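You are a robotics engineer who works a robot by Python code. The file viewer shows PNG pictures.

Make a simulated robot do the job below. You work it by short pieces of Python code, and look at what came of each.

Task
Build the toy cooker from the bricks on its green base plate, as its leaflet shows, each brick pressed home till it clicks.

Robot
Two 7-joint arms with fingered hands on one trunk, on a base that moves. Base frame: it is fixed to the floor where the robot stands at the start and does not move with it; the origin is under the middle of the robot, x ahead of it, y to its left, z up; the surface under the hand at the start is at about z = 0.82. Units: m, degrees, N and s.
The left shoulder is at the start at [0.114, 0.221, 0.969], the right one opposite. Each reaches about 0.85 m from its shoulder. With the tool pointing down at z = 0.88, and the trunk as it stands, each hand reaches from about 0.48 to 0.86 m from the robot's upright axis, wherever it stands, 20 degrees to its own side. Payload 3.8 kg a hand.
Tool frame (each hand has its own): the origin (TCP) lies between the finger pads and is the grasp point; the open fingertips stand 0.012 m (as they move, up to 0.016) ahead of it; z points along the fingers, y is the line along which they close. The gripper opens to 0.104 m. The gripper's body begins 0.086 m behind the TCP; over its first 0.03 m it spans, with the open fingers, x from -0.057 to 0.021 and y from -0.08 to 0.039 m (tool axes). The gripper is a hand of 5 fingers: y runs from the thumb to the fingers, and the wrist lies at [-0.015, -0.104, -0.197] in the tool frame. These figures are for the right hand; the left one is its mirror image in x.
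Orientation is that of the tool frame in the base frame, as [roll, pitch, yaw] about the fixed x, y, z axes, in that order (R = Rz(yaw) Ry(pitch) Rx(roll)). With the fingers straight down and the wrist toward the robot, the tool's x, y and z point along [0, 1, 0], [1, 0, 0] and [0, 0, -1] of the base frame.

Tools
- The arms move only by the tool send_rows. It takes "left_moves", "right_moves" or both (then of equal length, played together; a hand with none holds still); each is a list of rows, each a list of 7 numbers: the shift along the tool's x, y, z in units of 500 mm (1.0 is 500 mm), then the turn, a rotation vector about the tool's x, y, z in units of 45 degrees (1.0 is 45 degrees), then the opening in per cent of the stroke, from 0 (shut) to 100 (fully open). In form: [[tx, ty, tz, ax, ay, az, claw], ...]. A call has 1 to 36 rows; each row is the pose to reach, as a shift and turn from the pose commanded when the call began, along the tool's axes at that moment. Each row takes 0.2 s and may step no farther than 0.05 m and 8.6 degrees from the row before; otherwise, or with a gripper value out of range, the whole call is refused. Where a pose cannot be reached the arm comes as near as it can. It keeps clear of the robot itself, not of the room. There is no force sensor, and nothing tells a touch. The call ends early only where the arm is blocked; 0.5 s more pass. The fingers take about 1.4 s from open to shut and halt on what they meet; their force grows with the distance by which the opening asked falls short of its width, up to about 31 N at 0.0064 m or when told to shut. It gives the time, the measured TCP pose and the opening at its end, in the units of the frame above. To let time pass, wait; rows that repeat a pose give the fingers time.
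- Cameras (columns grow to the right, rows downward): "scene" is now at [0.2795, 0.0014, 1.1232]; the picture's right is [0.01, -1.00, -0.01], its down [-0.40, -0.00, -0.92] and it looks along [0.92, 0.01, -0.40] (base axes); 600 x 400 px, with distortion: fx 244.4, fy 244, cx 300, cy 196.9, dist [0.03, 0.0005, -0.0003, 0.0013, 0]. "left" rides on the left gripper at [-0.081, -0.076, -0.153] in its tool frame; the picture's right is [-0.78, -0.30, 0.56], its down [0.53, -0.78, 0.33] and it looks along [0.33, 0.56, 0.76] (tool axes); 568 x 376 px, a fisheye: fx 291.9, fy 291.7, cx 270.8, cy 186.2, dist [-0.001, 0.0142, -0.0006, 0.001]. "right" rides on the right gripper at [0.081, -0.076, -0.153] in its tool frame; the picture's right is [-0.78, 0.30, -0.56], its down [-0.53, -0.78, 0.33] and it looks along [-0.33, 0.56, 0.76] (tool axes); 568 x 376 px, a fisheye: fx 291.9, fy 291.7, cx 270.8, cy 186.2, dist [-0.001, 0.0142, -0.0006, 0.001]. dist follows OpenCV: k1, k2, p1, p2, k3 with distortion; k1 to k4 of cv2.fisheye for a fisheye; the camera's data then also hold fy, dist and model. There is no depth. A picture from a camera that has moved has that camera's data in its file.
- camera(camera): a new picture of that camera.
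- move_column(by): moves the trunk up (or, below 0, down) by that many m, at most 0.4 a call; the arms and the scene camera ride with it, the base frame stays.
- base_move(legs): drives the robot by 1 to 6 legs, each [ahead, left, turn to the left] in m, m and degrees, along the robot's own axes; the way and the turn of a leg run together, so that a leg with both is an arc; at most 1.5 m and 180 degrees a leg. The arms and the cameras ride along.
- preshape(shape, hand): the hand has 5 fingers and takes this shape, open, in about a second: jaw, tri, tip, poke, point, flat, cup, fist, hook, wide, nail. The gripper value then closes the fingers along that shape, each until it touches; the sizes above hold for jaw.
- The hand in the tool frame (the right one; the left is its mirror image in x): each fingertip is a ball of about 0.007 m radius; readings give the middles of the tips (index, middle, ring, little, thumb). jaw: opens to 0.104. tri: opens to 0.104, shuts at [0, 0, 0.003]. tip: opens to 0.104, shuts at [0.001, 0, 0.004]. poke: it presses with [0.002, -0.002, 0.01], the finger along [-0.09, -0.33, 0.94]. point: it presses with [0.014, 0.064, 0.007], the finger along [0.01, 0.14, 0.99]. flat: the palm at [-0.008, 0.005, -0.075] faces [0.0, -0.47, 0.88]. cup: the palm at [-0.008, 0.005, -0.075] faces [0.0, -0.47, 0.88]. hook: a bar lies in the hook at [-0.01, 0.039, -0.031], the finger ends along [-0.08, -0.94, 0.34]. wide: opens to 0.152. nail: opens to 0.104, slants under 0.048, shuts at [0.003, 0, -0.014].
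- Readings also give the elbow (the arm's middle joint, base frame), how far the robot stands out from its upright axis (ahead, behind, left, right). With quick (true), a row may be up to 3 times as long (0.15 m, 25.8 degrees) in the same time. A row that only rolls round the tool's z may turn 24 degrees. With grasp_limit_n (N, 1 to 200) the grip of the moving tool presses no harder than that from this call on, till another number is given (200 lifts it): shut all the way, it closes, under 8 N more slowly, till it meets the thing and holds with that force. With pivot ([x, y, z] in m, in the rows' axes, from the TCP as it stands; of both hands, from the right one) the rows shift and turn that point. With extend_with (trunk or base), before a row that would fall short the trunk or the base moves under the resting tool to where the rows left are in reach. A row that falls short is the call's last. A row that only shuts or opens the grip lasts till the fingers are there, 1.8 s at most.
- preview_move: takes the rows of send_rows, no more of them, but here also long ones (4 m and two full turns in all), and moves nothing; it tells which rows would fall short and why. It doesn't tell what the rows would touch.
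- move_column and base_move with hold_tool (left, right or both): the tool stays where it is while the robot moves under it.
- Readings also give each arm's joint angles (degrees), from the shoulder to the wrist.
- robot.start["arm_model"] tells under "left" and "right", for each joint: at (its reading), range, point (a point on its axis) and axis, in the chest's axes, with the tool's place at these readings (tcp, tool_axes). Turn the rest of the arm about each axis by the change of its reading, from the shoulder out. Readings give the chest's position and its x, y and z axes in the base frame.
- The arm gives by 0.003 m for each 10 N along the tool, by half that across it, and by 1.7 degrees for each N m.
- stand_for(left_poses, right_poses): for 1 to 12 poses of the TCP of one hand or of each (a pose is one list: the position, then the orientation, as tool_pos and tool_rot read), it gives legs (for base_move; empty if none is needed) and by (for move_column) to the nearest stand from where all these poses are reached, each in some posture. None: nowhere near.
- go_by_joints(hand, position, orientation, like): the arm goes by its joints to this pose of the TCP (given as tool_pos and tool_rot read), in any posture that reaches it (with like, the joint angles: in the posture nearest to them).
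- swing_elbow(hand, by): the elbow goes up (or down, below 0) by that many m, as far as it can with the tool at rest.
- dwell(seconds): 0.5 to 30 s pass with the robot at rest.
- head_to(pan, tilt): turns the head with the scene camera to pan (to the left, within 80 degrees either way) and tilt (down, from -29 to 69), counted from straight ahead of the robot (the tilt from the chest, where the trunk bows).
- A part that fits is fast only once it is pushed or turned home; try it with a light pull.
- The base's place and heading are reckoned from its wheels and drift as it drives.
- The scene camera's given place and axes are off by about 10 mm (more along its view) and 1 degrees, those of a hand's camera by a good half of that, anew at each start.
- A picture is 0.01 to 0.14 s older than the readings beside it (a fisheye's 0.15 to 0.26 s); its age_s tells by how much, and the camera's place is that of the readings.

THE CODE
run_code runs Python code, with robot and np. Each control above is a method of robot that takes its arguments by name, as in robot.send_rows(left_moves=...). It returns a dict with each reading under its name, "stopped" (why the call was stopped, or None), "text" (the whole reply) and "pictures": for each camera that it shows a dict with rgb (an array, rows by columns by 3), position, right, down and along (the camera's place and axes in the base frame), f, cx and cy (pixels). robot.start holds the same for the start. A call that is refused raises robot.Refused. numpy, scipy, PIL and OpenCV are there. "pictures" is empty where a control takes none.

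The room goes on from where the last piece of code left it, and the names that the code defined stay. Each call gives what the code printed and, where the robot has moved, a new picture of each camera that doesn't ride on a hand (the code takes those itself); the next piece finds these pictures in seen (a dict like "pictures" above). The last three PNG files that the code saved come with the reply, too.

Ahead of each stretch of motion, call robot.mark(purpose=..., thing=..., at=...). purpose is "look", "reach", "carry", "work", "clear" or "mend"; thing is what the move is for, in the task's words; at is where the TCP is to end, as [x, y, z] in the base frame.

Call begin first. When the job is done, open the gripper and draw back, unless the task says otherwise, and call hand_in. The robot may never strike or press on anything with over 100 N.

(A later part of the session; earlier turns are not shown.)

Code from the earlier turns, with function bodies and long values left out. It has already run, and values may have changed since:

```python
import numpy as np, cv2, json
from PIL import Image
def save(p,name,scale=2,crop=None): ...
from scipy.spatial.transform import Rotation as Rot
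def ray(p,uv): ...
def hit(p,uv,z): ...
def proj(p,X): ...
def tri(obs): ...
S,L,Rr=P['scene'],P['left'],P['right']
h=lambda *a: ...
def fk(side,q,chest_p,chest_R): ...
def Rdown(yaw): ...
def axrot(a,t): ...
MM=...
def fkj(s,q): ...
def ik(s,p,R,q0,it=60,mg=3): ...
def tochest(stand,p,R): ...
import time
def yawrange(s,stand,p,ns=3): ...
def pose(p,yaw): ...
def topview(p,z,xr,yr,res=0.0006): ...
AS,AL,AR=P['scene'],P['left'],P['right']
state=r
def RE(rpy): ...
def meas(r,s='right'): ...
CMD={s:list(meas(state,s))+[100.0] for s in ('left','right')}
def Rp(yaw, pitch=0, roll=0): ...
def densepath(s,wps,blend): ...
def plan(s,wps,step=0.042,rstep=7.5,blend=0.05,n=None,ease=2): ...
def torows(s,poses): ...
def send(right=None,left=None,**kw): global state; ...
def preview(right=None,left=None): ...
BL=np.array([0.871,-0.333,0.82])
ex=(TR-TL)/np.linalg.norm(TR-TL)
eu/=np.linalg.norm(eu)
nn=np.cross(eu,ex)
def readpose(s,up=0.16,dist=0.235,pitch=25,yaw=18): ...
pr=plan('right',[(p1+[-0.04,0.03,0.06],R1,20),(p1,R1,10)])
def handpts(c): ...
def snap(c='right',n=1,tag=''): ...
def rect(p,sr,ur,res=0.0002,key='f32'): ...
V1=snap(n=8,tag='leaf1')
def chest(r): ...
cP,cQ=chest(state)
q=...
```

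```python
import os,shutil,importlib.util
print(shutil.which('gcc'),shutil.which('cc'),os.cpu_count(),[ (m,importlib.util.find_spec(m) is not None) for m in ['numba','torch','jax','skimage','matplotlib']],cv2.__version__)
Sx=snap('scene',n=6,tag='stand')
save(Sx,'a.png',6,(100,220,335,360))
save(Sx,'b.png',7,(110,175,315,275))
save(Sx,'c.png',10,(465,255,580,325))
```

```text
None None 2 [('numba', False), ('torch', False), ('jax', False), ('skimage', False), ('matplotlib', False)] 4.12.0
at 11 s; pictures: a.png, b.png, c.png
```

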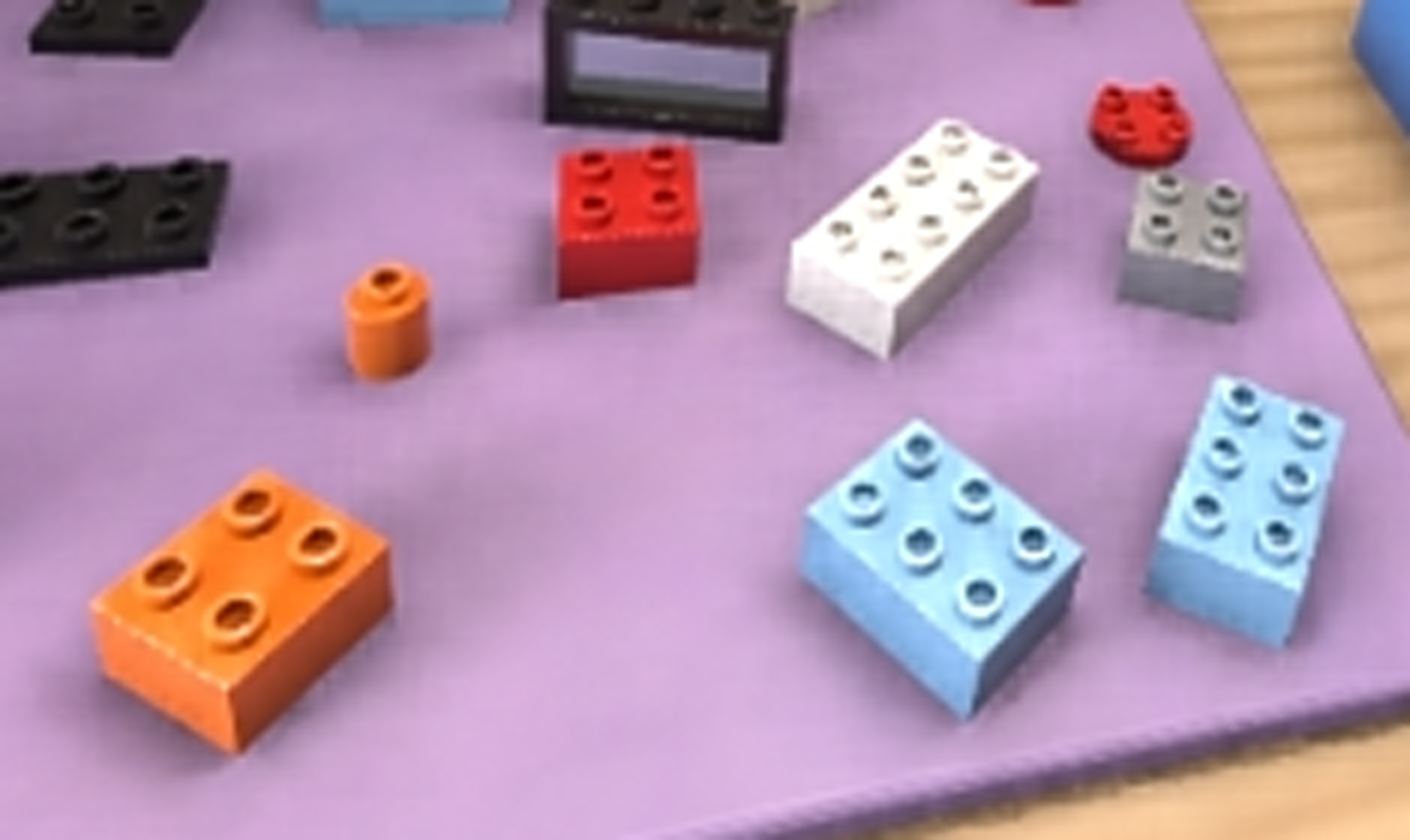

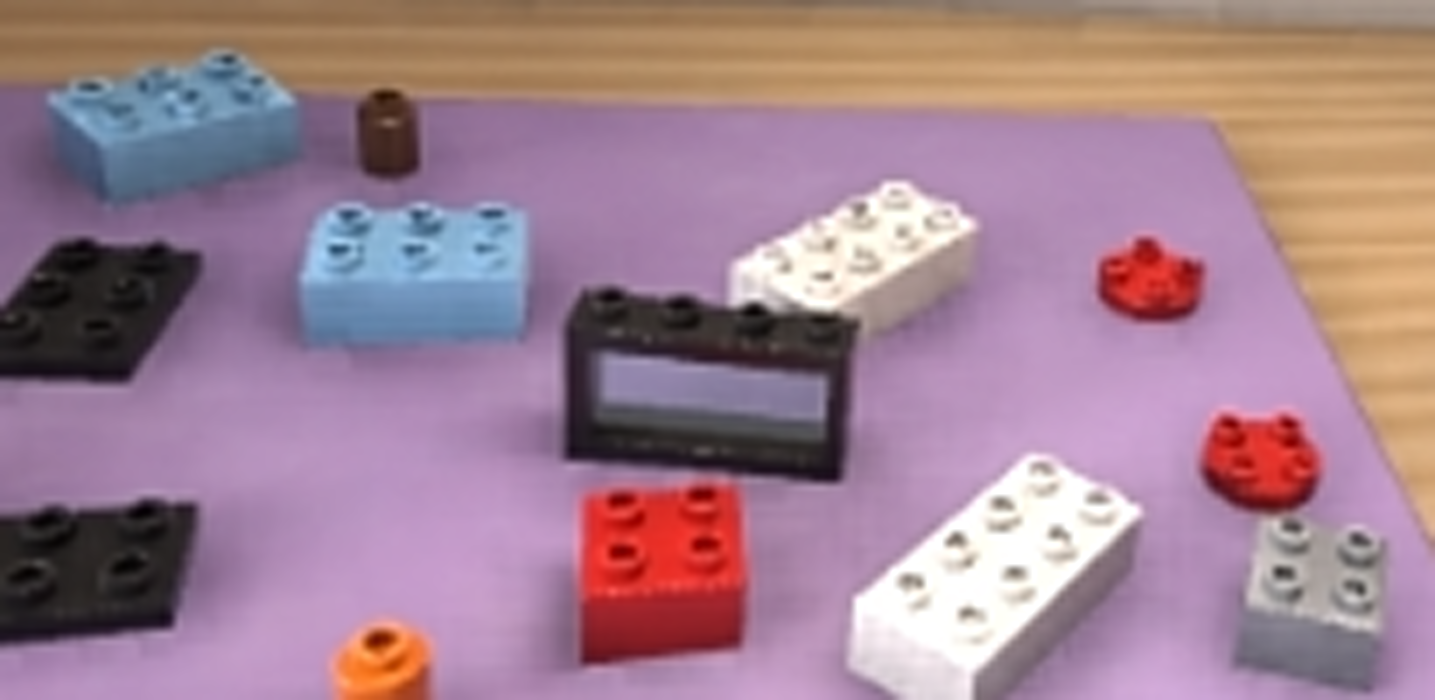

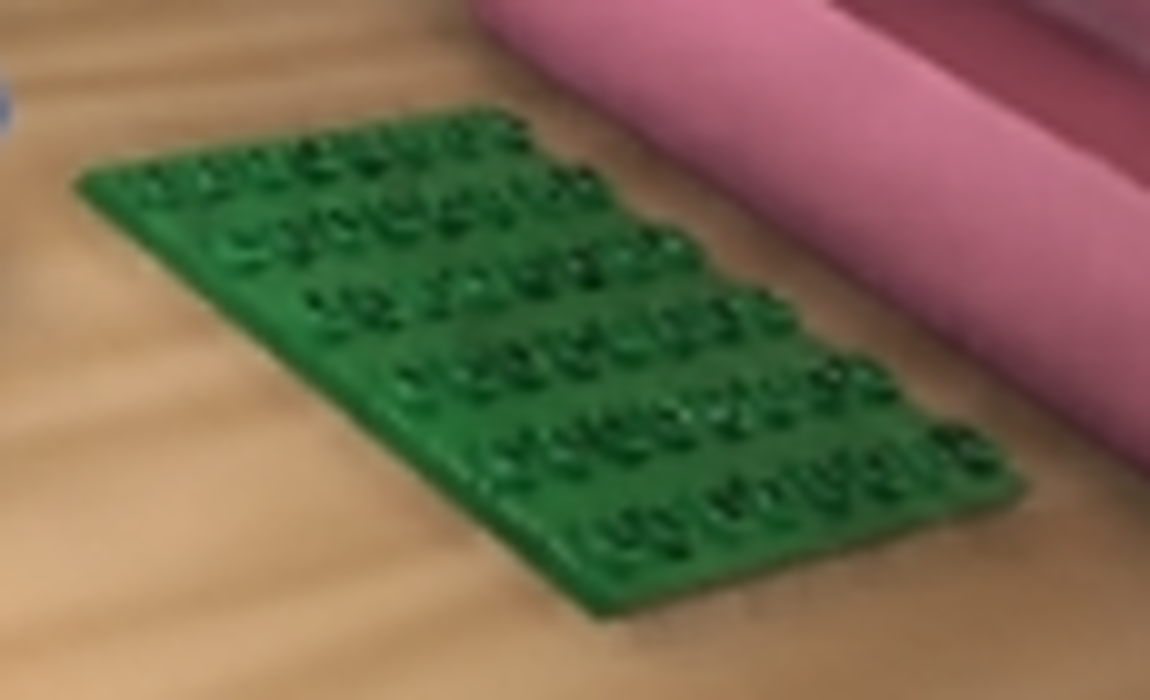

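```python
src=r'''
import numpy as np, cv2, scipy.sparse as sp
from scipy.sparse.linalg import splu
from scipy.spatial.transform import Rotation as Rot
G=dict(P=0.016,gap=0.0001,rs=0.0047,ri=0.0030,hs=0.0040,hp=0.0064,psf=0.9)
SS=3
_RT={}
def intr(p): return dict(f=p['f'],fy=p['fy'],cx=p['cx'],cy=p['cy'],dist=np.array(p['dist']),model=p['model'])
def raytab(p):
    k=p['model']
    if k not in _RT:
        H,W=p['rgb'].shape[:2]
        u=(np.arange(W*SS)+0.5)/SS-0.5;v=(np.arange(H*SS)+0.5)/SS-0.5
        U,V=np.meshgrid(u,v)
        x=(U-p['cx'])/p['f'];y=(V-p['cy'])/p['fy']
        if k=='fisheye':
            td=np.hypot(x,y)+1e-12;th=td.copy();d=p['dist']
            for _ in range(8): th=td/(1+d[0]*th**2+d[1]*th**4+d[2]*th**6+d[3]*th**8)
            D=np.stack([x/td*np.sin(th),y/td*np.sin(th),np.cos(th)],-1)
        else:
            K=np.array([[p['f'],0,p['cx']],[0,p['fy'],p['cy']],[0,0,1]])
            xy=cv2.undistortPoints(np.stack([U,V],-1).reshape(-1,1,2),K,np.array(p['dist'])).reshape(U.shape+(2,))
            D=np.concatenate([xy,np.ones(U.shape+(1,))],-1);D/=np.linalg.norm(D,axis=-1,keepdims=True)
        _RT[k]=D.astype(np.float32)
    return _RT[k]
def projc(p,c):
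    c=np.asarray(c,float).reshape(-1,3)
    if p['model']=='fisheye':
        r=np.hypot(c[:,0],c[:,1]); th=np.arctan2(r,c[:,2]); k=p['dist']
        s=th*(1+k[0]*th**2+k[1]*th**4+k[2]*th**6+k[3]*th**8)/np.maximum(r,1e-9)
        return np.stack([p['f']*c[:,0]*s+p['cx'],p['fy']*c[:,1]*s+p['cy']],1)
    x=c[:,0]/c[:,2];y=c[:,1]/c[:,2];k1,k2,p1,p2,k3=p['dist'];r2=x*x+y*y
    g=1+k1*r2+k2*r2**2+k3*r2**3
    return np.stack([p['f']*(x*g+2*p1*x*y+p2*(r2+2*x*x))+p['cx'],p['fy']*(y*g+p1*(r2+2*y*y)+2*p2*x*y)+p['cy']],1)
def part(nx,ny,h,kind='box',pos=(0,0,0),col=None): return dict(nx=nx,ny=ny,h=h,kind=kind,pos=np.array(pos,float),col=col)
def dims(q): return q['nx']*G['P']/2-G['gap'],q['ny']*G['P']/2-G['gap'],q['h']*G['hp']
def corners(q,studs=True):
    hx,hy,hz=dims(q)
    return np.array([[x,y,z] for x in(-hx,0,hx) for y in(-hy,0,hy) for z in(0,hz+G['hs']*studs)])+q['pos']
def _cyl(ox,oy,dx,dy,r):
    a=dx*dx+dy*dy+1e-12;b=ox*dx+oy*dy;c=ox*ox+oy*oy-r*r;D=b*b-a*c
    s=np.sqrt(np.maximum(D,0));return (-b-s)/a,(-b+s)/a,D>0
def cast(o,d,q):
    o=(o-q['pos']);hx,hy,hz=dims(q);dx,dy,dz=[np.where(np.abs(d[...,i])<1e-7,1e-7,d[...,i]) for i in range(3)]
    tz0=np.minimum((hz-o[2])/dz,(0-o[2])/dz);tz1=np.maximum((hz-o[2])/dz,(0-o[2])/dz)
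    nx=np.zeros(dx.shape);ny=np.zeros(dx.shape)
    if q['kind']=='round':
        a,b,ok=_cyl(o[0],o[1],dx,dy,hx);t=np.maximum(a,tz0);ok&=t<np.minimum(b,tz1)
        lab=np.where(a>tz0,1,0);nx=(o[0]+t*dx)/hx*lab;ny=(o[1]+t*dy)/hx*lab
    else:
        x0=(-np.sign(dx)*hx-o[0])/dx;x1=(np.sign(dx)*hx-o[0])/dx;y0=(-np.sign(dy)*hy-o[1])/dy;y1=(np.sign(dy)*hy-o[1])/dy
        t=np.maximum(np.maximum(x0,y0),tz0);ok=t<np.minimum(np.minimum(x1,y1),tz1)
        lab=np.where(t==tz0,0,np.where(t==x0,1,2))
        if q['kind']=='window':
            X=o[0]+t*dx;Y=o[1]+t*dy;Z=o[2]+t*dz
            if q['nx']>q['ny']: lab=np.where((lab==2)&(np.abs(X)<hx-0.005)&(Z>0.006)&(Z<hz-0.005),7,lab)
            else: lab=np.where((lab==1)&(np.abs(Y)<hy-0.005)&(Z>0.006)&(Z<hz-0.005),7,lab)
    t=np.where(ok&(t>0),t,np.inf)
    tA=(hz+G['hs']-o[2])/dz;tB=(hz-o[2])/dz;P=G['P']
    for tt in (tB,tA):
        cx=(np.clip(np.floor((o[0]+tt*dx)/P+q['nx']/2),0,q['nx']-1)+0.5-q['nx']/2)*P
        cy=(np.clip(np.floor((o[1]+tt*dy)/P+q['ny']/2),0,q['ny']-1)+0.5-q['ny']/2)*P
        ox=o[0]-cx;oy=o[1]-cy
        a,b,ok=_cyl(ox,oy,dx,dy,G['rs']);ts=np.maximum(a,tA);ok&=(ts<np.minimum(b,tB))&(ts<t)&(dz<0)
        px=ox+ts*dx;py=oy+ts*dy
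        ai,bi,oki=_cyl(ox,oy,dx,dy,G['ri'])
        l=np.where(a>tA,4,np.where(px*px+py*py>G['ri']**2,3,np.where(bi<tB,5,6)))
        sx=np.where(l==4,px/G['rs'],np.where(l==5,(ox+bi*dx)/G['ri'],0));sy=np.where(l==4,py/G['rs'],np.where(l==5,(oy+bi*dy)/G['ri'],0))
        t=np.where(ok,ts,t);lab=np.where(ok,l,lab);nx=np.where(ok,sx,nx);ny=np.where(ok,sy,ny)
    return t,lab,nx,ny
def bbox(p,T,parts,m):
    uv=projc(p,np.vstack([corners(q) for q in parts])@T[:3,:3].T+T[:3,3]);H,W=p['rgb'].shape[:2]
    return [int(np.clip(np.floor(uv[:,0].min()-m),0,W)),int(np.clip(np.floor(uv[:,1].min()-m),0,H)),int(np.clip(np.ceil(uv[:,0].max()+m),0,W)),int(np.clip(np.ceil(uv[:,1].max()+m),0,H))]
def render(p,bodies,roi):
    x0,y0,x1,y1=roi;D=raytab(p)[y0*SS:y1*SS,x0*SS:x1*SS];sh=D.shape[:2]
    t=np.full(sh,np.inf);lab=np.zeros(sh,int);nx=np.zeros(sh);ny=np.zeros(sh);bid=np.full(sh,-1);k=0
    for bi,b in enumerate(bodies):
        T=b['T'];o=-T[:3,:3].T@T[:3,3]
        for q in b['parts']:
            k+=1;bb=bbox(p,T,[q],3);a0,b0,a1,b1=max(bb[0],x0)-x0,max(bb[1],y0)-y0,min(bb[2],x1)-x0,min(bb[3],y1)-y0
            if a1<=a0 or b1<=b0: continue
            sl=(slice(b0*SS,b1*SS),slice(a0*SS,a1*SS))
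            tt,l,ax,ay=cast(o,D[sl]@T[:3,:3],q);m=tt<t[sl]
            t[sl][m]=tt[m];lab[sl][m]=l[m]+8*k;nx[sl][m]=ax[m];ny[sl][m]=ay[m];bid[sl][m]=bi
    return t,lab,nx,ny,bid,D
def _blur(n,s):
    r=int(np.ceil(2.6*s));k=np.exp(-0.5*(np.arange(-r,r+1)/s)**2)
    B=sp.diags(list(k),list(range(-r,r+1)),shape=(n,n)).tocsr();return sp.diags(1/np.asarray(B.sum(1)).ravel())@B
def expm(d):
    T=np.eye(4);T[:3,:3]=Rot.from_rotvec(d[3:]).as_matrix();T[:3,3]=d[:3];return T
def logm(T): return np.r_[T[:3,3],Rot.from_matrix(T[:3,:3]).as_rotvec()]
inv=np.linalg.inv
def fit(p,bodies,mask=None,sched=(2.5,2.5,1.5,1.5,0,0,0,0),margin=9,cell=14,verbose=False,roi=None):
    """bodies: dict(T camera<-body, parts, free, sig(6), T0)"""
    img=p.get('f32',p['rgb']).astype(np.float32)
    free=[i for i,b in enumerate(bodies) if b.get('free',True)]
    for i in free: bodies[i].setdefault('T0',bodies[i]['T'].copy())
    if roi is None:
        bb=np.array([bbox(p,bodies[i]['T'],bodies[i]['parts'],margin+3) for i in free]);roi=[bb[:,0].min(),bb[:,1].min(),bb[:,2].max(),bb[:,3].max()]
    x0,y0,x1,y1=roi;W=x1-x0;H=y1-y0;N=W*H
    I0=img[y0:y1,x0:x1];M0=np.ones((H,W),np.float32) if mask is None else (~mask[y0:y1,x0:x1]).astype(np.float32)
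    yy,xx=np.mgrid[0:H*SS,0:W*SS];pix=((yy//SS)*W+xx//SS).ravel()
    gy,gx=np.mgrid[0:H,0:W];gx=gx.ravel()/cell;gy=gy.ravel()/cell;ix=gx.astype(int);iy=gy.astype(int);fx=gx-ix;fy=gy-iy;GW=ix.max()+2;NG=GW*(iy.max()+2)
    rw=np.ones(N);last=None
    for it,eb in enumerate(sched):
        t,lab,nx,ny,bid,D=render(p,bodies,roi)
        NL=lab.max()+1
        C=sp.coo_matrix((np.full(pix.size,1/SS**2),(pix,lab.ravel())),shape=(N,NL)).tocsr().tocoo()
        m=((nx!=0)|(ny!=0)).ravel();lm=lab.ravel()[m]
        rows=[C.row,pix[m],pix[m]];cols=[C.col,NL+lm,2*NL+lm];vals=[C.data,nx.ravel()[m]/SS**2,ny.ravel()[m]/SS**2]
        big=(C.col%8<3)
        for a,b in((0,0),(1,0),(0,1),(1,1)):
            r=C.row;w=(fx[r] if a else 1-fx[r])*(fy[r] if b else 1-fy[r])
            rows.append(r);cols.append(3*NL+C.col*NG+(iy[r]+b)*GW+ix[r]+a);vals.append(C.data*w*np.where(big,1,0.35))
        rows=np.concatenate(rows);cols=np.concatenate(cols);vals=np.concatenate(vals);uc,cols=np.unique(cols,return_inverse=True)
        A=sp.coo_matrix((vals,(rows,cols)),shape=(N,len(uc))).tocsr()
        s=np.hypot(G['psf'] if p['model']=='fisheye' else 0.55,eb)
        if last!=eb:
            Bx=sp.kron(sp.eye(H),_blur(W,s)).tocsr();By=sp.kron(_blur(H,s),sp.eye(W)).tocsr();last=eb
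            I=(cv2.GaussianBlur(I0,(0,0),eb) if eb>0 else I0).reshape(N,3).astype(float)
            M=cv2.erode(M0,np.ones((int(2*eb)//2*2+1,)*2,np.uint8))
        A=By@(Bx@A)
        fr=np.isin(bid,free).reshape(H,SS,W,SS).any((1,3)).astype(np.uint8)
        near=cv2.dilate(fr,cv2.getStructuringElement(cv2.MORPH_ELLIPSE,(2*margin+1,)*2))
        ign=cv2.dilate(((lab%8==7)).reshape(H,SS,W,SS).any((1,3)).astype(np.uint8),np.ones((3,3),np.uint8))
        w0=(M*near*(1-ign)).ravel()
        reg=sp.diags(np.where(uc<NL,1e-4,np.where(uc<3*NL,0.3,0.5)))
        for k in range(2):
            w=w0*rw if k else w0*np.sqrt(rw);Aw=sp.diags(w)@A;lu=splu((A.T@Aw+reg).tocsc());co=lu.solve(Aw.T@I);syn=A@co;res=I-syn
            e=np.linalg.norm(res,axis=1);sc=max(np.percentile(e[w0>0],75),4.0);rw=1/(1+(e/(3*sc))**2)
        # motion field from the nearest surface
        tp=np.where(np.isfinite(t),t,9).reshape(H,SS,W,SS).transpose(0,2,1,3).reshape(H,W,-1);am=tp.argmin(2);tp=tp.min(2).astype(np.float32)
        bp=np.take_along_axis(bid.reshape(H,SS,W,SS).transpose(0,2,1,3).reshape(H,W,-1),am[...,None],2)[...,0]
        ker=cv2.getStructuringElement(cv2.MORPH_ELLIPSE,(2*int(np.ceil(2*s))+1,)*2)
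        tb=np.stack([cv2.erode(np.where(bp==i,tp,9).astype(np.float32),ker) for i in range(len(bodies))]);bo=tb.argmin(0).ravel();tm=tb.min(0).ravel()
        Dp=D[SS//2::SS,SS//2::SS].reshape(N,3).astype(float)
        S3=syn.reshape(H,W,3);gyI,gxI=np.gradient(S3,axis=(0,1));gxI=gxI.reshape(N,3);gyI=gyI.reshape(N,3)
        J=np.zeros((N,3,6*len(free)))
        for j,i in enumerate(free):
            m=(bo==i)&(tm<8)&(w>0);X=Dp[m]*tm[m,None];T=bodies[i]['T'];u0=projc(p,X)
            for a in range(6):
                v=T[:3,a][None] if a<3 else np.cross(T[:3,a-3],X-T[:3,3])
                du=(projc(p,X+1e-5*v)-u0)/1e-5
                J[m,:,6*j+a]=-(gxI[m]*du[:,:1]+gyI[m]*du[:,1:])
        Jf=J.reshape(N,-1);Jp=(Jf-A@lu.solve(Aw.T@Jf)).reshape(N*3,-1)
        w3=np.repeat(w,3)/(sc**2*12*s*s)
        Hh=Jp.T@(Jp*w3[:,None]);g=Jp.T@(res.ravel()*w3)
        Hp=Hh.copy()
        for j,i in enumerate(free):
            b=bodies[i];sl=slice(6*j,6*j+6)
            Wp=b['W0'] if 'W0' in b else np.diag(1/np.array(b.get('sig',[0.01]*3+[0.1]*3))**2)
            Hp[sl,sl]+=Wp;g[sl]+=Wp@logm(inv(b['T'])@b['T0'])
        d=np.linalg.solve(Hp,g);Cv=inv(Hp)
        for j,i in enumerate(free):
            sl=slice(6*j,6*j+6);bodies[i]['T']=bodies[i]['T']@expm(d[sl]*(1.0 if eb>0 else 0.9));bodies[i]['H']=Hh[sl,sl];bodies[i]['C']=Cv[sl,sl];bodies[i]['step']=d[sl]
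        cost=float((w0*np.log1p((e/15)**2)).sum()/w0.sum())
        if verbose: print(it,eb,'sc %.1f cost %.4f'%(sc,cost),np.round(d*1000,2))
    return dict(roi=roi,syn=S3,w=w.reshape(H,W),cost=cost,sc=sc,img=I0,lab=lab,w0=w0.reshape(H,W))
def overlay(p,bodies,roi,k=6,mask=None,gain=1.0):
    x0,y0,x1,y1=roi;t,lab,nx,ny,bid,D=render(p,bodies,roi)
    lab=np.where(np.isin(lab%8,(5,6)),lab//8*8+5,lab)
    im=cv2.resize(p.get('f32',p['rgb'])[y0:y1,x0:x1].astype(np.float32),None,fx=k,fy=k,interpolation=cv2.INTER_CUBIC)
    im=np.clip(255*(np.clip(im,0,255)/255)**(1/gain),0,255).astype(np.uint8)
    L=cv2.resize(lab.astype(np.float32),(im.shape[1],im.shape[0]),interpolation=cv2.INTER_NEAREST)
    e=np.zeros(L.shape,bool);e[:-1]|=L[:-1]!=L[1:];e[:,:-1]|=L[:,:-1]!=L[:,1:]
    o=im.copy();o[e]=(255,0,255)
    if mask is not None:
        m=cv2.resize(mask[y0:y1,x0:x1].astype(np.uint8),(im.shape[1],im.shape[0]),interpolation=cv2.INTER_NEAREST)>0
        o[m]=(o[m]*0.6+np.array([0,60,90])).astype(np.uint8)
    return im,o
'''
open('vis.py','w').write(src)
import sys;sys.path.insert(0,os.getcwd())
import vis;importlib.reload(vis)
from vis import G,part,fit,overlay,expm,logm,inv,projc,bbox
def TT(p,R):
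    T=np.eye(4);T[:3,:3]=R;T[:3,3]=p;return T
def Tcam_given(p): return TT(p['position'],Rot.from_matrix(np.stack([p['right'],p['down'],p['along']],1)).as_matrix())
def Tz(x,y,z,yaw): return TT([x,y,z],axrot([0,0,1],np.radians(yaw)))
# bricks: own x axis = long axis
SPEC=dict(w4b=(4,2,3,'box'),w4c=(4,2,3,'box'),w3a=(3,2,3,'box'),w3b=(3,2,3,'box'),orange=(2,2,3,'box'),red=(2,2,3,'box'),grey1=(2,2,3,'box'),grey2=(2,2,3,'box'),lb1=(3,2,3,'box'),lb2=(3,2,3,'box'),lb3=(3,2,3,'box'),lb4=(3,2,3,'box'),bk1=(3,2,1,'box'),bk2=(3,2,1,'box'),blue=(4,2,1,'box'),win=(4,1,6,'window'),yel=(2,2,3,'round'),rp1=(2,2,1,'round'),rp2=(2,2,1,'round'),o11=(1,1,3,'round'),brown=(1,1,3,'round'))
Image.fromarray(topview(AL,0.846,(0.5,1.0),(-0.13,0.43))).save('a.png')
Image.fromarray(topview(AR,0.846,(0.5,1.0),(-0.13,0.43))).save('b.png')
```

```text
at 11 s; pictures: a.png, b.png
```

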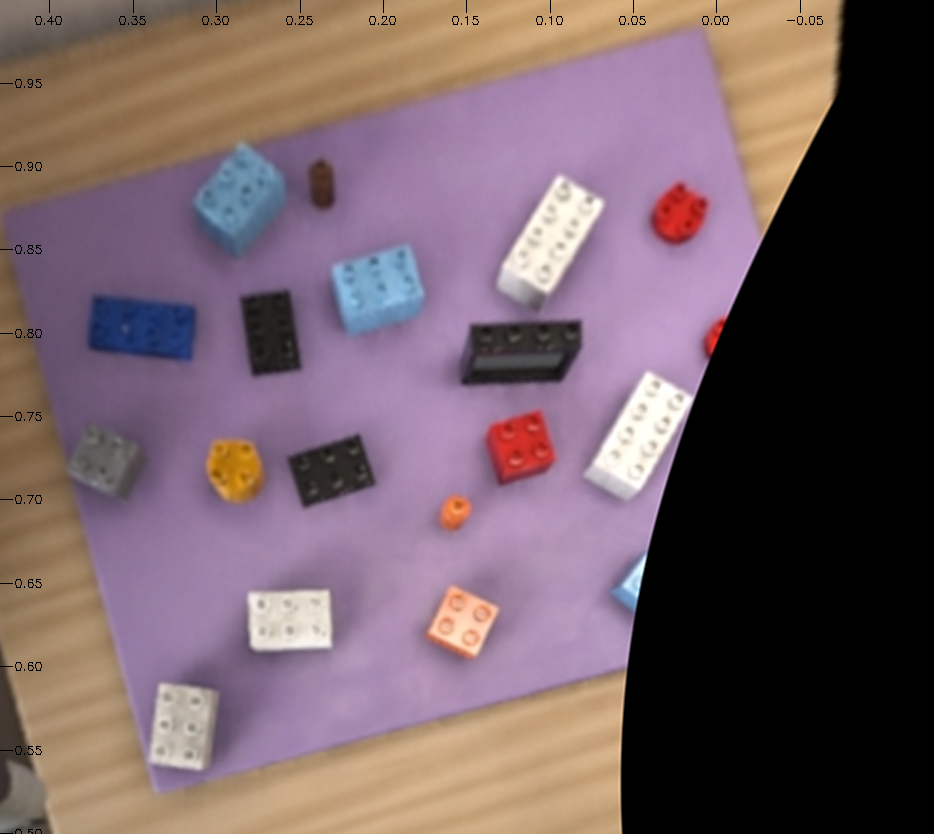

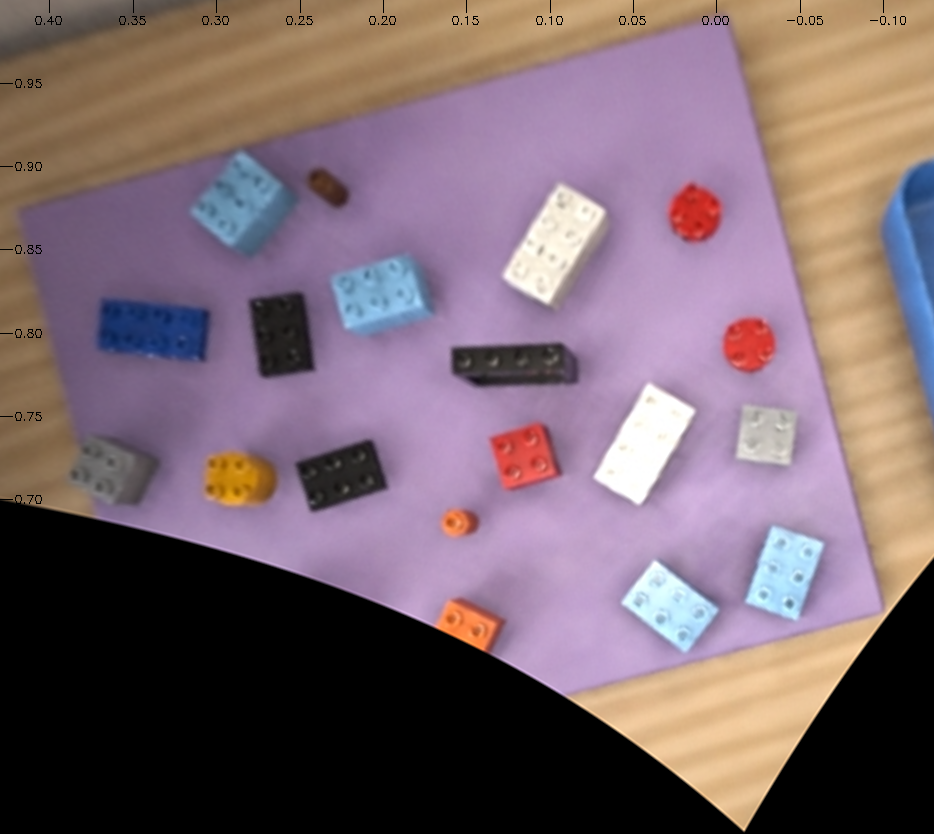

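```python
def tv(u,v): return 1.0-v*0.0006,0.43-u*0.0006
INIT=dict(w4b=(645,443,-28),w4c=(553,240,-28),w3a=(289,617,90),w3b=(184,727,-8),orange=(466,628,-25),red=(521,455,13),grey1=(767,434,-3),grey2=(98,467,-23),lb1=(670,605,52),lb2=(785,572,-20),lb3=(377,287,105),lb4=(234,195,-42),bk1=(342,475,107),bk2=(282,334,6),blue=(153,329,86),win=(510,363,91),yel=(230,478,0),rp1=(749,345,10),rp2=(695,212,40),o11=(455,522,0),brown=(325,183,0))
ZM=0.8268
OB={k:Tz(*tv(u,v),ZM,y) for k,(u,v,y) in INIT.items()}
def pk(k): return [part(*SPEC[k])]
def show(tiles,name,cols=4):
    H=max(t.shape[0] for t in tiles);W=max(t.shape[1] for t in tiles)
    rows=(len(tiles)+cols-1)//cols;im=np.zeros((rows*H,min(cols,len(tiles))*W,3),np.uint8)
    for i,t in enumerate(tiles): im[i//cols*H:i//cols*H+t.shape[0],i%cols*W:i%cols*W+t.shape[1]]=t
    Image.fromarray(im).save(name)
Tc=Tcam_given(AR);tiles=[];t=time.time();FAR={}
for k in OB:
    if k in('w3a','w3b','orange'):continue
    b=dict(T=inv(Tc)@OB[k],parts=pk(k),sig=[0.01,0.01,0.0003,0.003,0.003,0.3])
    o=fit(AR,[b]);OB[k]=Tc@b['T'];FAR[k]=b
    print(k,OB[k][:3,3],np.degrees(np.arctan2(OB[k][1,0],OB[k][0,0])).round(1),'cost %.3f'%o['cost'],np.round(b['step']*1000,2))
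    tiles.append(overlay(AR,[b],o['roi'],4,gain=1.3)[1])
show(tiles,'a.png',5);print(time.time()-t)
```

```text
w4b [0.7341 0.044  0.8272] -29.8 cost 0.339 [ 0.01  0.   -0.01 -0.07 -0.15  2.78]
w4c [0.855  0.0978 0.827 ] -31.7 cost 0.306 [-0.    0.   -0.    0.04  0.01 -0.46]
red [0.7268 0.1165 0.8269] 17.0 cost 0.247 [-0.08  0.05 -0.01  0.06  0.01  3.39]
grey1 [ 0.7392 -0.0297  0.8268] -7.3 cost 0.245 [-0.06 -0.04  0.    0.    0.   -2.88]
grey2 [0.7187 0.3692 0.8268] -27.3 cost 0.261 [-0.11  0.28  0.    0.02  0.01  1.61]
lb1 [0.6365 0.0282 0.827 ] 51.8 cost 0.464 [-0.01  0.01  0.   -0.01 -0.    0.31]
lb2 [ 0.6564 -0.0407  0.8269] -18.6 cost 0.480 [ 0.   -0.02 -0.    0.02 -0.   -0.05]
lb3 [0.8253 0.2042 0.8269] 106.6 cost 0.245 [ 0.01 -0.01 -0.    0.01  0.   -0.18]
lb4 [0.8811 0.2889 0.8268] -39.8 cost 0.332 [-0.    0.01 -0.    0.02 -0.   -0.55]
bk1 [0.7157 0.233  0.8268] 107.9 cost 0.215 [ 0.01 -0.   -0.01 -0.01  0.06 -0.09]
bk2 [0.8035 0.2707 0.8266] 8.3 cost 0.118 [ 0.01  0.02 -0.01 -0.05  0.04  0.61]
blue [0.806  0.3486 0.8269] 84.3 cost 0.178 [ 0.96 -0.1  -0.02 -0.01  0.66 -0.6 ]
win [0.7802 0.1196 0.827 ] 92.2 cost 0.234 [ 0.01  0.    0.   -0.05  0.01 -0.15]
yel [0.7135 0.2912 0.8268] -2.8 cost 0.358 [-0.06  0.01 -0.   -0.02 -0.03 -2.52]
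rp1 [ 0.7972 -0.0199  0.8268] 11.2 cost 0.211 [-0.02  0.01  0.   -0.01 -0.03  6.45]
rp2 [0.8782 0.0136 0.8268] 56.1 cost 0.189 [-0.02 -0.01  0.   -0.02 -0.01  2.63]
o11 [0.6867 0.1572 0.8268] -10.8 cost 0.122 [  0.01  -0.02   0.    -0.06   0.01 -12.14]
brown [0.892  0.2384 0.8268] 1.3 cost 0.211 [ 0.    0.02 -0.   -0.   -0.   45.63]
9.481606483459473
at 11 s; pictures: a.png
```

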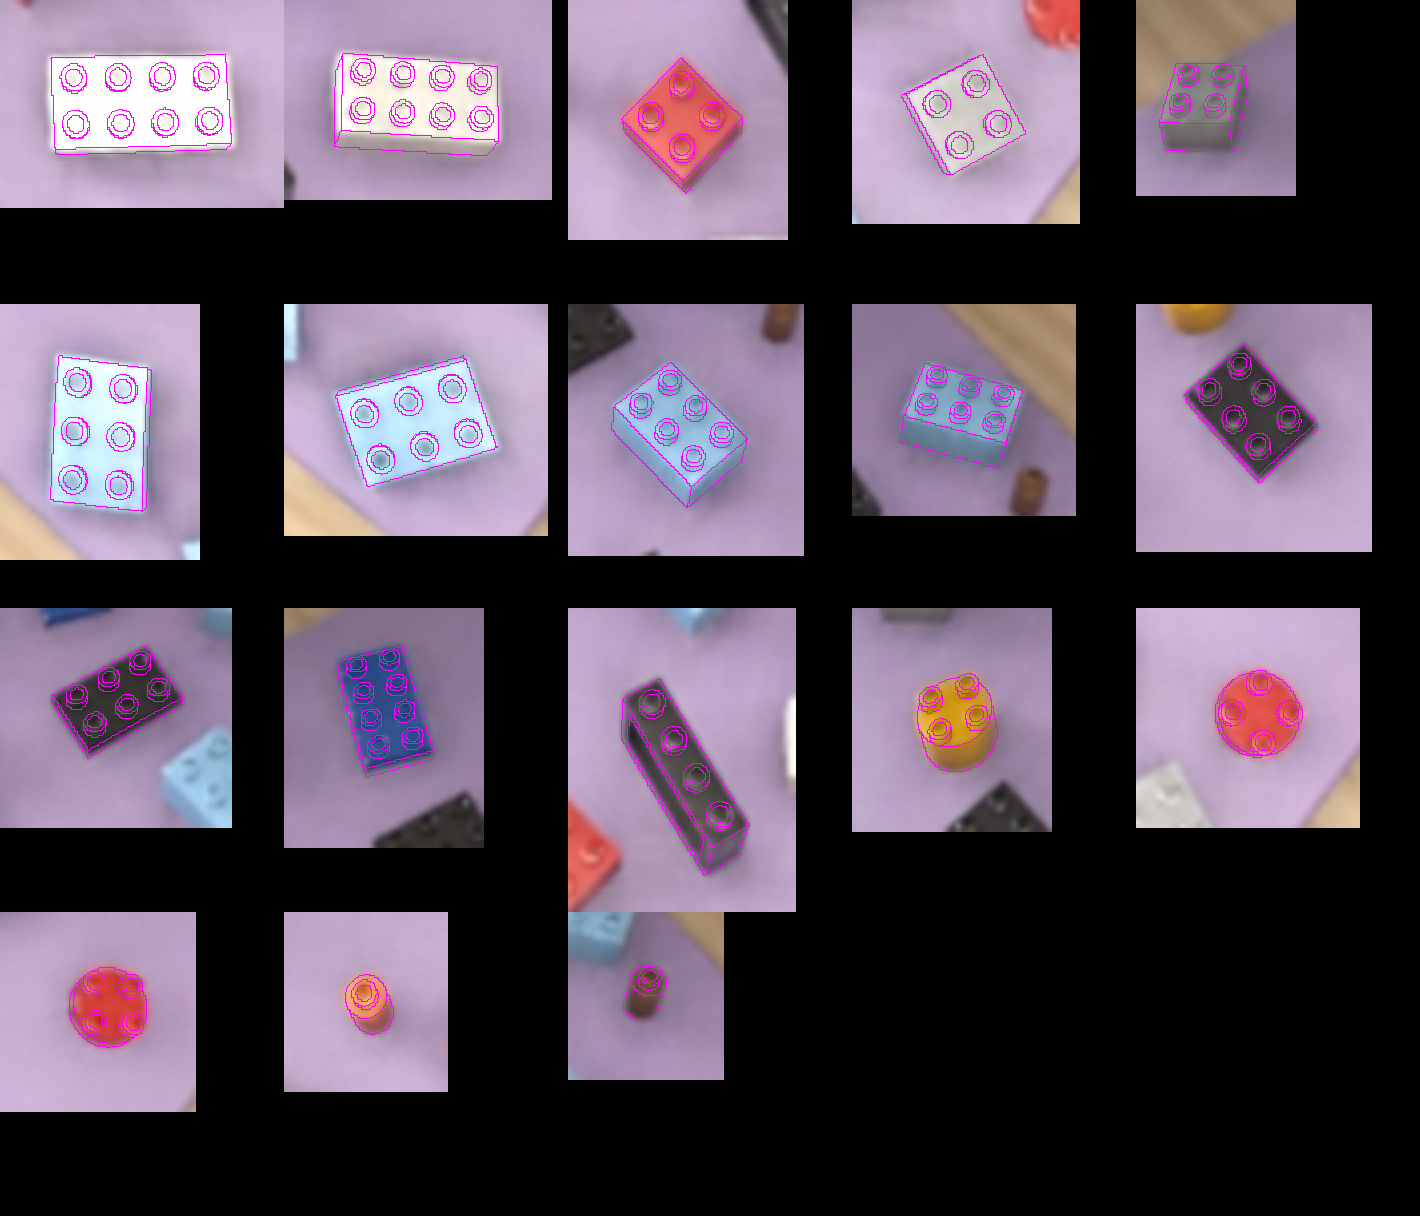

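```python
for k,p in (('orange',AL),('w3a',AL),('w3b',AL)):
    Tc=Tcam_given(p);b=dict(T=inv(Tc)@OB[k],parts=pk(k),sig=[0.01,0.01,0.0003,0.003,0.003,0.3]);o=fit(p,[b]);OB[k]=Tc@b['T'];print(k,OB[k][:3,3],np.degrees(np.arctan2(OB[k][1,0],OB[k][0,0])))
def yawof(T): return np.degrees(np.arctan2(T[1,0],T[0,0]))
def qnow(): return np.radians(state['right_joint angles'])
def simswing(q,dz):
    p,R,J,O=fkj('right',q);z0=(cP+cQ@O[3])[2]
    for i in range(400):
        _,_,J,O=fkj('right',q);z=(cP+cQ@O[3])[2]
        if abs(z-z0-dz)<0.004:break
        n=np.linalg.svd(J)[2][-1];z2=(cP+cQ@fkj('right',q+1e-3*n)[3][3])[2]
        if abs(z2-z)<5e-6:break
        q2,ok,_=ik('right',p,R,q+0.02*n*np.sign(z2-z)*np.sign(z0+dz-z))
        if not ok:break
        q=q2
    return q
def sim(q,poses,verbose=False):
    zmin=9;bad=0;mg=999
    for p,R,c in poses:
        q,ok,O=ik('right',cQ.T@(p-cP),cQ.T@R,q,mg=1);e=cP+cQ@O[3];zmin=min(zmin,e[2]);bad+=not ok
        mg=min(mg,np.degrees(np.minimum(q-MM['right']['rg'][:,0],MM['right']['rg'][:,1]-q)).min())
        if verbose:print(ok,np.round(np.degrees(q)),e)
    return q,'bad %d minelbow %.3f margin %.0f end elbow %s q %s'%(bad,zmin,mg,np.round(e,3),np.round(np.degrees(q)).astype(int))
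def simseq(q,seq):
    keep=list(CMD['right'])
    for name,wps in seq:
        ps=plan('right',wps);q,txt=sim(q,ps);CMD['right']=list(ps[-1]);print('%-10s'%name,len(ps),txt)
    CMD['right']=keep;return q
PL=np.array([0.765,-0.46,0.85])
def cyc(k,py,ty,z=0.0):
    p=OB[k][:3,3]+[0,0,0.018];up=np.array([0,0,1.])
    return [(k,[(CMD_last[0]+0.07*up,CMD_last[1]),(p*[1,1,0]+0.95*up,Rdown(py)),(p,Rdown(py))]),('  place',[(p*[1,1,0]+0.95*up,Rdown(py)),(PL+(0.09+z*0.5)*up,Rdown(ty)),(PL+z*up,Rdown(ty))])],(PL+z*up,Rdown(ty))
for dz in (0.2,0.3):
    q=simswing(qnow(),dz);print('swing',np.round(np.degrees(q)),cP+cQ@fkj('right',q)[3][3])
    seq=[('look',[((0.79,-0.47,0.95),Rdown(17))])];CMD_last=(np.array([0.79,-0.47,0.88]),Rdown(17))
    for k,py,ty,z in [('orange',65,17,0),('w4b',-30,17,0),('w4c',-32,17,0),('lb1',52,17,0.02),('lb2',-19,17,0.02),('w3a',90,17,0.04),('w3b',82,-73,0.04)]:
        c,CMD_last=cyc(k,py,ty,z);seq+=c
    simseq(q,seq)
```

```text
orange [0.6279 0.1521 0.8269] -25.648832984313387
w3a [0.6294 0.2568 0.8269] 92.39015914062058
w3b [0.5646 0.322  0.8269] -7.877913085574827
swing [-64.  72. 113.  68. 111. -61. -34.] [ 0.4866 -0.4593  0.9764]
look       6 bad 0 minelbow 0.976 margin 1 end elbow [ 0.417 -0.469  0.976] q [-65  59 119  91 101 -86 -17]
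orange     20 bad 0 minelbow 0.969 margin 1 end elbow [ 0.691 -0.26   0.988] q [-65 130 101 133  74 -73  49]
  place    21 bad 0 minelbow 0.928 margin 2 end elbow [ 0.365 -0.463  0.928] q [-53  47  99 105  97 -77 -18]
w4b        18 bad 0 minelbow 0.931 margin 1 end elbow [ 0.675 -0.242  1.077] q [ -39  136   73  123   82 -107  129]
  place    18 bad 0 minelbow 0.834 margin 1 end elbow [ 0.429 -0.435  0.834] q [-16  49  88 105  77 -99 -20]
w4c        19 bad 3 minelbow 0.840 margin 1 end elbow [ 0.701 -0.183  1.012] q [ -59  146   89   91   63 -110  109]
  place    20 bad 3 minelbow 0.873 margin 1 end elbow [ 0.395 -0.453  0.873] q [-34  49  93 105  86 -89 -18]
lb1        18 bad 3 minelbow 0.878 margin 1 end elbow [ 0.629 -0.369  0.998] q [-55 106  97 143  86 -75  47]
  place    18 bad 2 minelbow 0.911 margin 1 end elbow [ 0.383 -0.462  0.911] q [-46  50 100 104  93 -84 -17]
lb2        16 bad 6 minelbow 0.915 margin 1 end elbow [ 0.646 -0.319  1.07 ] q [ -31  121   73  143   88 -108  124]
  place    16 bad 4 minelbow 0.970 margin 1 end elbow [ 0.358 -0.465  0.97 ] q [114 133 -75 104 104 -72 -19]
w3a        23 bad 0 minelbow 0.942 margin 9 end elbow [ 0.702 -0.156  0.942] q [104  29 -70 109  78 -72  16]
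  place    23 bad 0 minelbow 0.949 margin 10 end elbow [ 0.359 -0.465  0.985] q [110 133 -70 103 107 -73 -19]
w3b        25 bad 0 minelbow 0.936 margin 4 end elbow [ 0.683 -0.072  0.936] q [103  12 -70 104  65 -78  34]
  place    26 bad 4 minelbow 0.943 margin 1 end elbow [ 0.414 -0.465  1.019] q [  97  123  -61  116   67 -102   88]
swing [-64.  72. 113.  68. 111. -61. -34.] [ 0.4866 -0.4593  0.9764]
look       6 bad 0 minelbow 0.976 margin 1 end elbow [ 0.417 -0.469  0.976] q [-65  59 119  91 101 -86 -17]
orange     20 bad 0 minelbow 0.969 margin 1 end elbow [ 0.691 -0.26   0.988] q [-65 130 101 133  74 -73  49]
  place    21 bad 0 minelbow 0.928 margin 2 end elbow [ 0.365 -0.463  0.928] q [-53  47  99 105  97 -77 -18]
w4b        18 bad 0 minelbow 0.931 margin 1 end elbow [ 0.675 -0.242  1.077] q [ -39  136   73  123   82 -107  129]
  place    18 bad 0 minelbow 0.834 margin 1 end elbow [ 0.429 -0.435  0.834] q [-16  49  88 105  77 -99 -20]
w4c        19 bad 3 minelbow 0.840 margin 1 end elbow [ 0.701 -0.183  1.012] q [ -59  146   89   91   63 -110  109]
  place    20 bad 3 minelbow 0.873 margin 1 end elbow [ 0.395 -0.453  0.873] q [-34  49  93 105  86 -89 -18]
lb1        18 bad 3 minelbow 0.878 margin 1 end elbow [ 0.629 -0.369  0.998] q [-55 106  97 143  86 -75  47]
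  place    18 bad 2 minelbow 0.911 margin 1 end elbow [ 0.383 -0.462  0.911] q [-46  50 100 104  93 -84 -17]
lb2        16 bad 6 minelbow 0.915 margin 1 end elbow [ 0.646 -0.319  1.07 ] q [ -31  121   73  143   88 -108  124]
  place    16 bad 4 minelbow 0.970 margin 1 end elbow [ 0.358 -0.465  0.97 ] q [114 133 -75 104 104 -72 -19]
w3a        23 bad 0 minelbow 0.942 margin 9 end elbow [ 0.702 -0.156  0.942] q [104  29 -70 109  78 -72  16]
  place    23 bad 0 minelbow 0.949 margin 10 end elbow [ 0.359 -0.465  0.985] q [110 133 -70 103 107 -73 -19]
w3b        25 bad 0 minelbow 0.936 margin 4 end elbow [ 0.683 -0.072  0.936] q [103  12 -70 104  65 -78  34]
  place    26 bad 4 minelbow 0.943 margin 1 end elbow [ 0.414 -0.465  1.019] q [  97  123  -61  116   67 -102   88]
at 11 s; pictures: none, as the robot has not moved
```

```python
def ikfix(p,R,q0,it=40):
    m=MM['right'];q=q0.copy()
    for k in range(it):
        pp,RR,J,O=fkj('right',q)
        e=np.r_[p-pp,0.2*Rot.from_matrix(R@RR.T).as_rotvec()];J=J[:,1:].copy();J[3:]*=0.2
        if np.linalg.norm(e)<3e-4: return q,True,O
        dq=J.T@np.linalg.solve(J@J.T+1e-4*np.eye(6),e);n=np.abs(dq).max()
        if n>0.4:dq*=0.4/n
        q[1:]+=dq
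    return q,False,O
def family(p,R,q1s=(60,80,100,115,130,145,160),seed=(110,70,-70,90,90,-75,10)):
    for q1 in q1s:
        q0=np.radians(seed).astype(float);q0[0]=np.radians(q1);q0[2]=np.radians(45-q1)
        q,ok,O=ikfix(cQ.T@(np.array(p)-cP),cQ.T@R,q0);lim=((q<MM['right']['rg'][:,0])|(q>MM['right']['rg'][:,1])).any()
        print('   ',ok,'LIM' if lim else '   ',np.round(np.degrees(q)).astype(int),np.round(cP+cQ@O[3],3))
for n,p,R in [('now',CMD['right'][0],CMD['right'][1]),('plate17',PL,Rdown(17)),('plate17 hi',PL+[0,0,0.14],Rdown(17)),('plate-73',PL+[0,0,0.03],Rdown(-73)),('plate107',PL+[0,0,0.03],Rdown(107)),('orange65',(0.628,0.152,0.845),Rdown(65)),('lb1 52',(0.636,0.028,0.845),Rdown(52)),('lb2 71',(0.656,-0.04,0.845),Rdown(71)),('w4b 60',(0.734,0.044,0.845),Rdown(60)),('lb4 50',(0.881,0.289,0.845),Rdown(50))]:
    print(n);family(p,R)
```

```text
now
    True     [ 60 122 -52  69 163 -44 -55] [ 0.467 -0.439  1.088]
    True     [ 80 115 -54  69 137 -50 -43] [ 0.468 -0.455  1.038]
    True     [100 110 -60  69 120 -56 -36] [ 0.478 -0.46   1.   ]
    True     [115 108 -67  69 111 -60 -34] [ 0.487 -0.459  0.978]
    True     [130 106 -75  69 104 -64 -32] [ 0.496 -0.456  0.96 ]
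    True     [145 105 -84  69  98 -68 -32] [ 0.506 -0.452  0.946]
    True     [160 105 -93  69  92 -72 -31] [ 0.517 -0.447  0.933]
plate17
    True     [ 60 147 -72 105 159 -39 -51] [ 0.376 -0.401  1.155]
    True     [ 80 141 -72 105 132 -48 -33] [ 0.35  -0.438  1.088]
    True     [100 137 -75 105 114 -60 -23] [ 0.345 -0.458  1.016]
    True     [115 134 -78 105 104 -69 -20] [ 0.353 -0.464  0.965]
    True     [130 133 -82 105  95 -79 -18] [ 0.369 -0.462  0.918]
    True     [145 132 -87 105  87 -88 -18] [ 0.392 -0.454  0.877]
    True     [160 131 -91 105  79 -97 -19] [ 0.42  -0.44   0.842]
plate17 hi
    True LIM [ 60 151 -57  93 157 -60 -41] [ 0.363 -0.385  1.171]
    True     [ 80 139 -51  93 130 -71 -25] [ 0.361 -0.438  1.093]
    True     [100 127 -50  93 111 -84 -17] [ 0.388 -0.464  1.021]
    True     [115 121 -54  93 101 -94 -14] [ 0.416 -0.469  0.98 ]
    True     [ 130  116  -60   93   93 -101  -13] [ 0.443 -0.467  0.951]
    True     [ 145  113  -67   93   86 -107  -13] [ 0.468 -0.461  0.931]
    True     [ 160  111  -76   93   80 -113  -14] [ 0.49  -0.453  0.916]
plate-73
    True     [ 60 140 -50 116  86 -75  96] [ 0.401 -0.41   1.147]
    True     [ 80 130 -56 116  74 -91  93] [ 0.402 -0.451  1.072]
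    True     [ 100  123  -65  116   65 -103   89] [ 0.414 -0.467  1.01 ]
    True     [ 115  120  -73  116   58 -109   85] [ 0.426 -0.469  0.971]
    True     [ 130  118  -83  116   52 -115   81] [ 0.44  -0.466  0.938]
    True LIM [ 145  118  -92  116   45 -119   76] [ 0.454 -0.46   0.908]
    True LIM [ 160  119 -102  116   37 -124   70] [ 0.471 -0.449  0.88 ]
plate107
    True     [  60  113  -47   62  141 -111 -116] [ 0.502 -0.442  1.054]
    True LIM [  80  107  -53   62  130 -116 -109] [ 0.504 -0.45   1.018]
    True LIM [ 100  104  -62   62  122 -121 -106] [ 0.509 -0.451  0.992]
    True LIM [ 115  102  -72   62  117 -124 -104] [ 0.514 -0.45   0.977]
    True LIM [ 130  101  -81   62  113 -126 -102] [ 0.519 -0.448  0.965]
    True LIM [ 145  101  -92   62  109 -129 -101] [ 0.525 -0.446  0.954]
    True LIM [ 160  102 -102   62  105 -131 -100] [ 0.531 -0.442  0.943]
orange65
    True LIM [  60   10  -27  133   36 -119   18] [ 0.605 -0.116  0.759]
    True     [ 80  36 -45 133  59 -97  38] [ 0.679 -0.209  0.857]
    True     [100  46 -64 133  69 -82  46] [ 0.694 -0.246  0.938]
    True     [115  50 -79 133  74 -73  49] [ 0.691 -0.26   0.988]
    True     [130  50 -93 133  78 -65  51] [ 0.682 -0.267  1.034]
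    True     [ 145   49 -108  133   82  -56   53] [ 0.666 -0.269  1.08 ]
    True     [ 160   44 -122  133   87  -45   54] [ 0.64  -0.263  1.13 ]
lb1 52
    True LIM [ 60  57 -19 150  68 -99  43] [ 0.632 -0.332  0.857]
    True LIM [ 80  73 -39 150  76 -84  48] [ 0.626 -0.372  0.935]
    True LIM [100  77 -59 150  78 -77  50] [ 0.619 -0.382  0.967]
    True LIM [115  79 -74 150  79 -74  50] [ 0.615 -0.386  0.983]
    True LIM [130  79 -89 150  80 -72  51] [ 0.611 -0.389  0.997]
    True LIM [ 145   79 -104  150   81  -69   51] [ 0.606 -0.391  1.011]
    True LIM [ 160   78 -119  150   83  -66   52] [ 0.601 -0.392  1.026]
lb2 71
    True LIM [ 60 115 -25 146 116 -45  -3] [ 0.492 -0.438  1.074]
    True LIM [ 80 105 -42 146 107 -56   2] [ 0.511 -0.447  1.017]
    True LIM [100 101 -61 146 104 -61   4] [ 0.52  -0.447  0.99 ]
    True LIM [115 100 -75 146 102 -63   4] [ 0.525 -0.446  0.976]
    True LIM [130 100 -90 146 101 -66   5] [ 0.528 -0.445  0.964]
    True LIM [ 145  100 -104  146   99  -68    5] [ 0.532 -0.442  0.951]
    True LIM [ 160  101 -119  146   98  -71    6] [ 0.536 -0.439  0.937]
w4b 60
    True     [ 60  50 -17 130  67 -95  18] [ 0.638 -0.303  0.834]
    True     [ 80  68 -42 130  78 -77  24] [ 0.638 -0.355  0.922]
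    True     [100  73 -64 130  82 -70  25] [ 0.633 -0.367  0.961]
    True     [115  75 -80 130  84 -66  26] [ 0.629 -0.371  0.981]
    True     [130  75 -95 130  86 -62  26] [ 0.626 -0.373  1.   ]
    True     [ 145   74 -111  130   88  -59   26] [ 0.621 -0.374  1.02 ]
    True     [ 160   71 -127  130   91  -54   26] [ 0.614 -0.373  1.044]
lb4 50
    False     [  60  -18  -10   83   -5 -113  -17] [0.492 0.046 0.796]
    False     [ 80 -14  -7  65   4 -93  -7] [0.561 0.049 0.857]
    True     [100  12 -53  61  51 -77  16] [ 0.683 -0.075  0.928]
    True     [115  18 -82  61  75 -65  23] [ 0.692 -0.098  0.991]
    True     [ 130   16 -110   61   98  -52   24] [ 0.681 -0.096  1.051]
    True     [ 145    5 -142   61  136  -37   14] [ 0.643 -0.066  1.111]
    False LIM [ 160  -14 -173   72  204  -23  -25] [0.539 0.014 1.153]
at 11 s; pictures: none, as the robot has not moved
```

```python
pl_look=np.array([0.775,-0.46,0.96])
q0=np.radians([100,130,-60,95,112,-75,-20]).astype(float)
qg,ok,O=ikfix(cQ.T@(pl_look-cP),cQ.T@Rdown(17),q0);print(ok,np.degrees(qg).round(1))
for t in np.linspace(0,1,11):
    q=qnow()*(1-t)+qg*t;p,R,J,O=fkj('right',q);p=cP+cQ@p;R=cQ@R
    print(round(t,1),p,'tilt',np.degrees(np.arccos(-R[2,2])).round(),'elbow',cP+cQ@O[3],'leaf clear %.3f'%((BL-(p+handpts(10)@R.T))@nn).min())
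```

```text
True [100.  128.7 -55.9  94.7 111.7 -78.8 -17.9]
0.0 [ 0.9362 -0.4944  0.9718] tilt 25.0 elbow [ 0.5757 -0.4058  0.8926] leaf clear 0.048
0.1 [ 0.9437 -0.4536  1.0297] tilt 26.0 elbow [ 0.5801 -0.4108  0.9236] leaf clear 0.061
0.2 [ 0.9412 -0.4186  1.0725] tilt 27.0 elbow [ 0.5775 -0.4166  0.9531] leaf clear 0.075
0.3 [ 0.9323 -0.3926  1.0996] tilt 28.0 elbow [ 0.5683 -0.4231  0.9797] leaf clear 0.089
0.4 [ 0.9196 -0.3777  1.1119] tilt 28.0 elbow [ 0.5532 -0.4303  1.0025] leaf clear 0.102
0.5 [ 0.9043 -0.3746  1.1111] tilt 26.0 elbow [ 0.5328 -0.4378  1.0206] leaf clear 0.112
0.6 [ 0.8864 -0.3826  1.0989] tilt 24.0 elbow [ 0.5079 -0.4454  1.0331] leaf clear 0.122
0.7 [ 0.8651 -0.3995  1.0766] tilt 20.0 elbow [ 0.4796 -0.4525  1.0395] leaf clear 0.133
0.8 [ 0.8394 -0.4213  1.0454] tilt 15.0 elbow [ 0.4487 -0.4585  1.0394] leaf clear 0.143
0.9 [ 0.8091 -0.4433  1.0061] tilt 8.0 elbow [ 0.4162 -0.4626  1.0326] leaf clear 0.153
1.0 [ 0.775 -0.46   0.96 ] tilt 0.0 elbow [ 0.3834 -0.464   1.0191] leaf clear 0.162
at 11 s; pictures: none, as the robot has not moved
```

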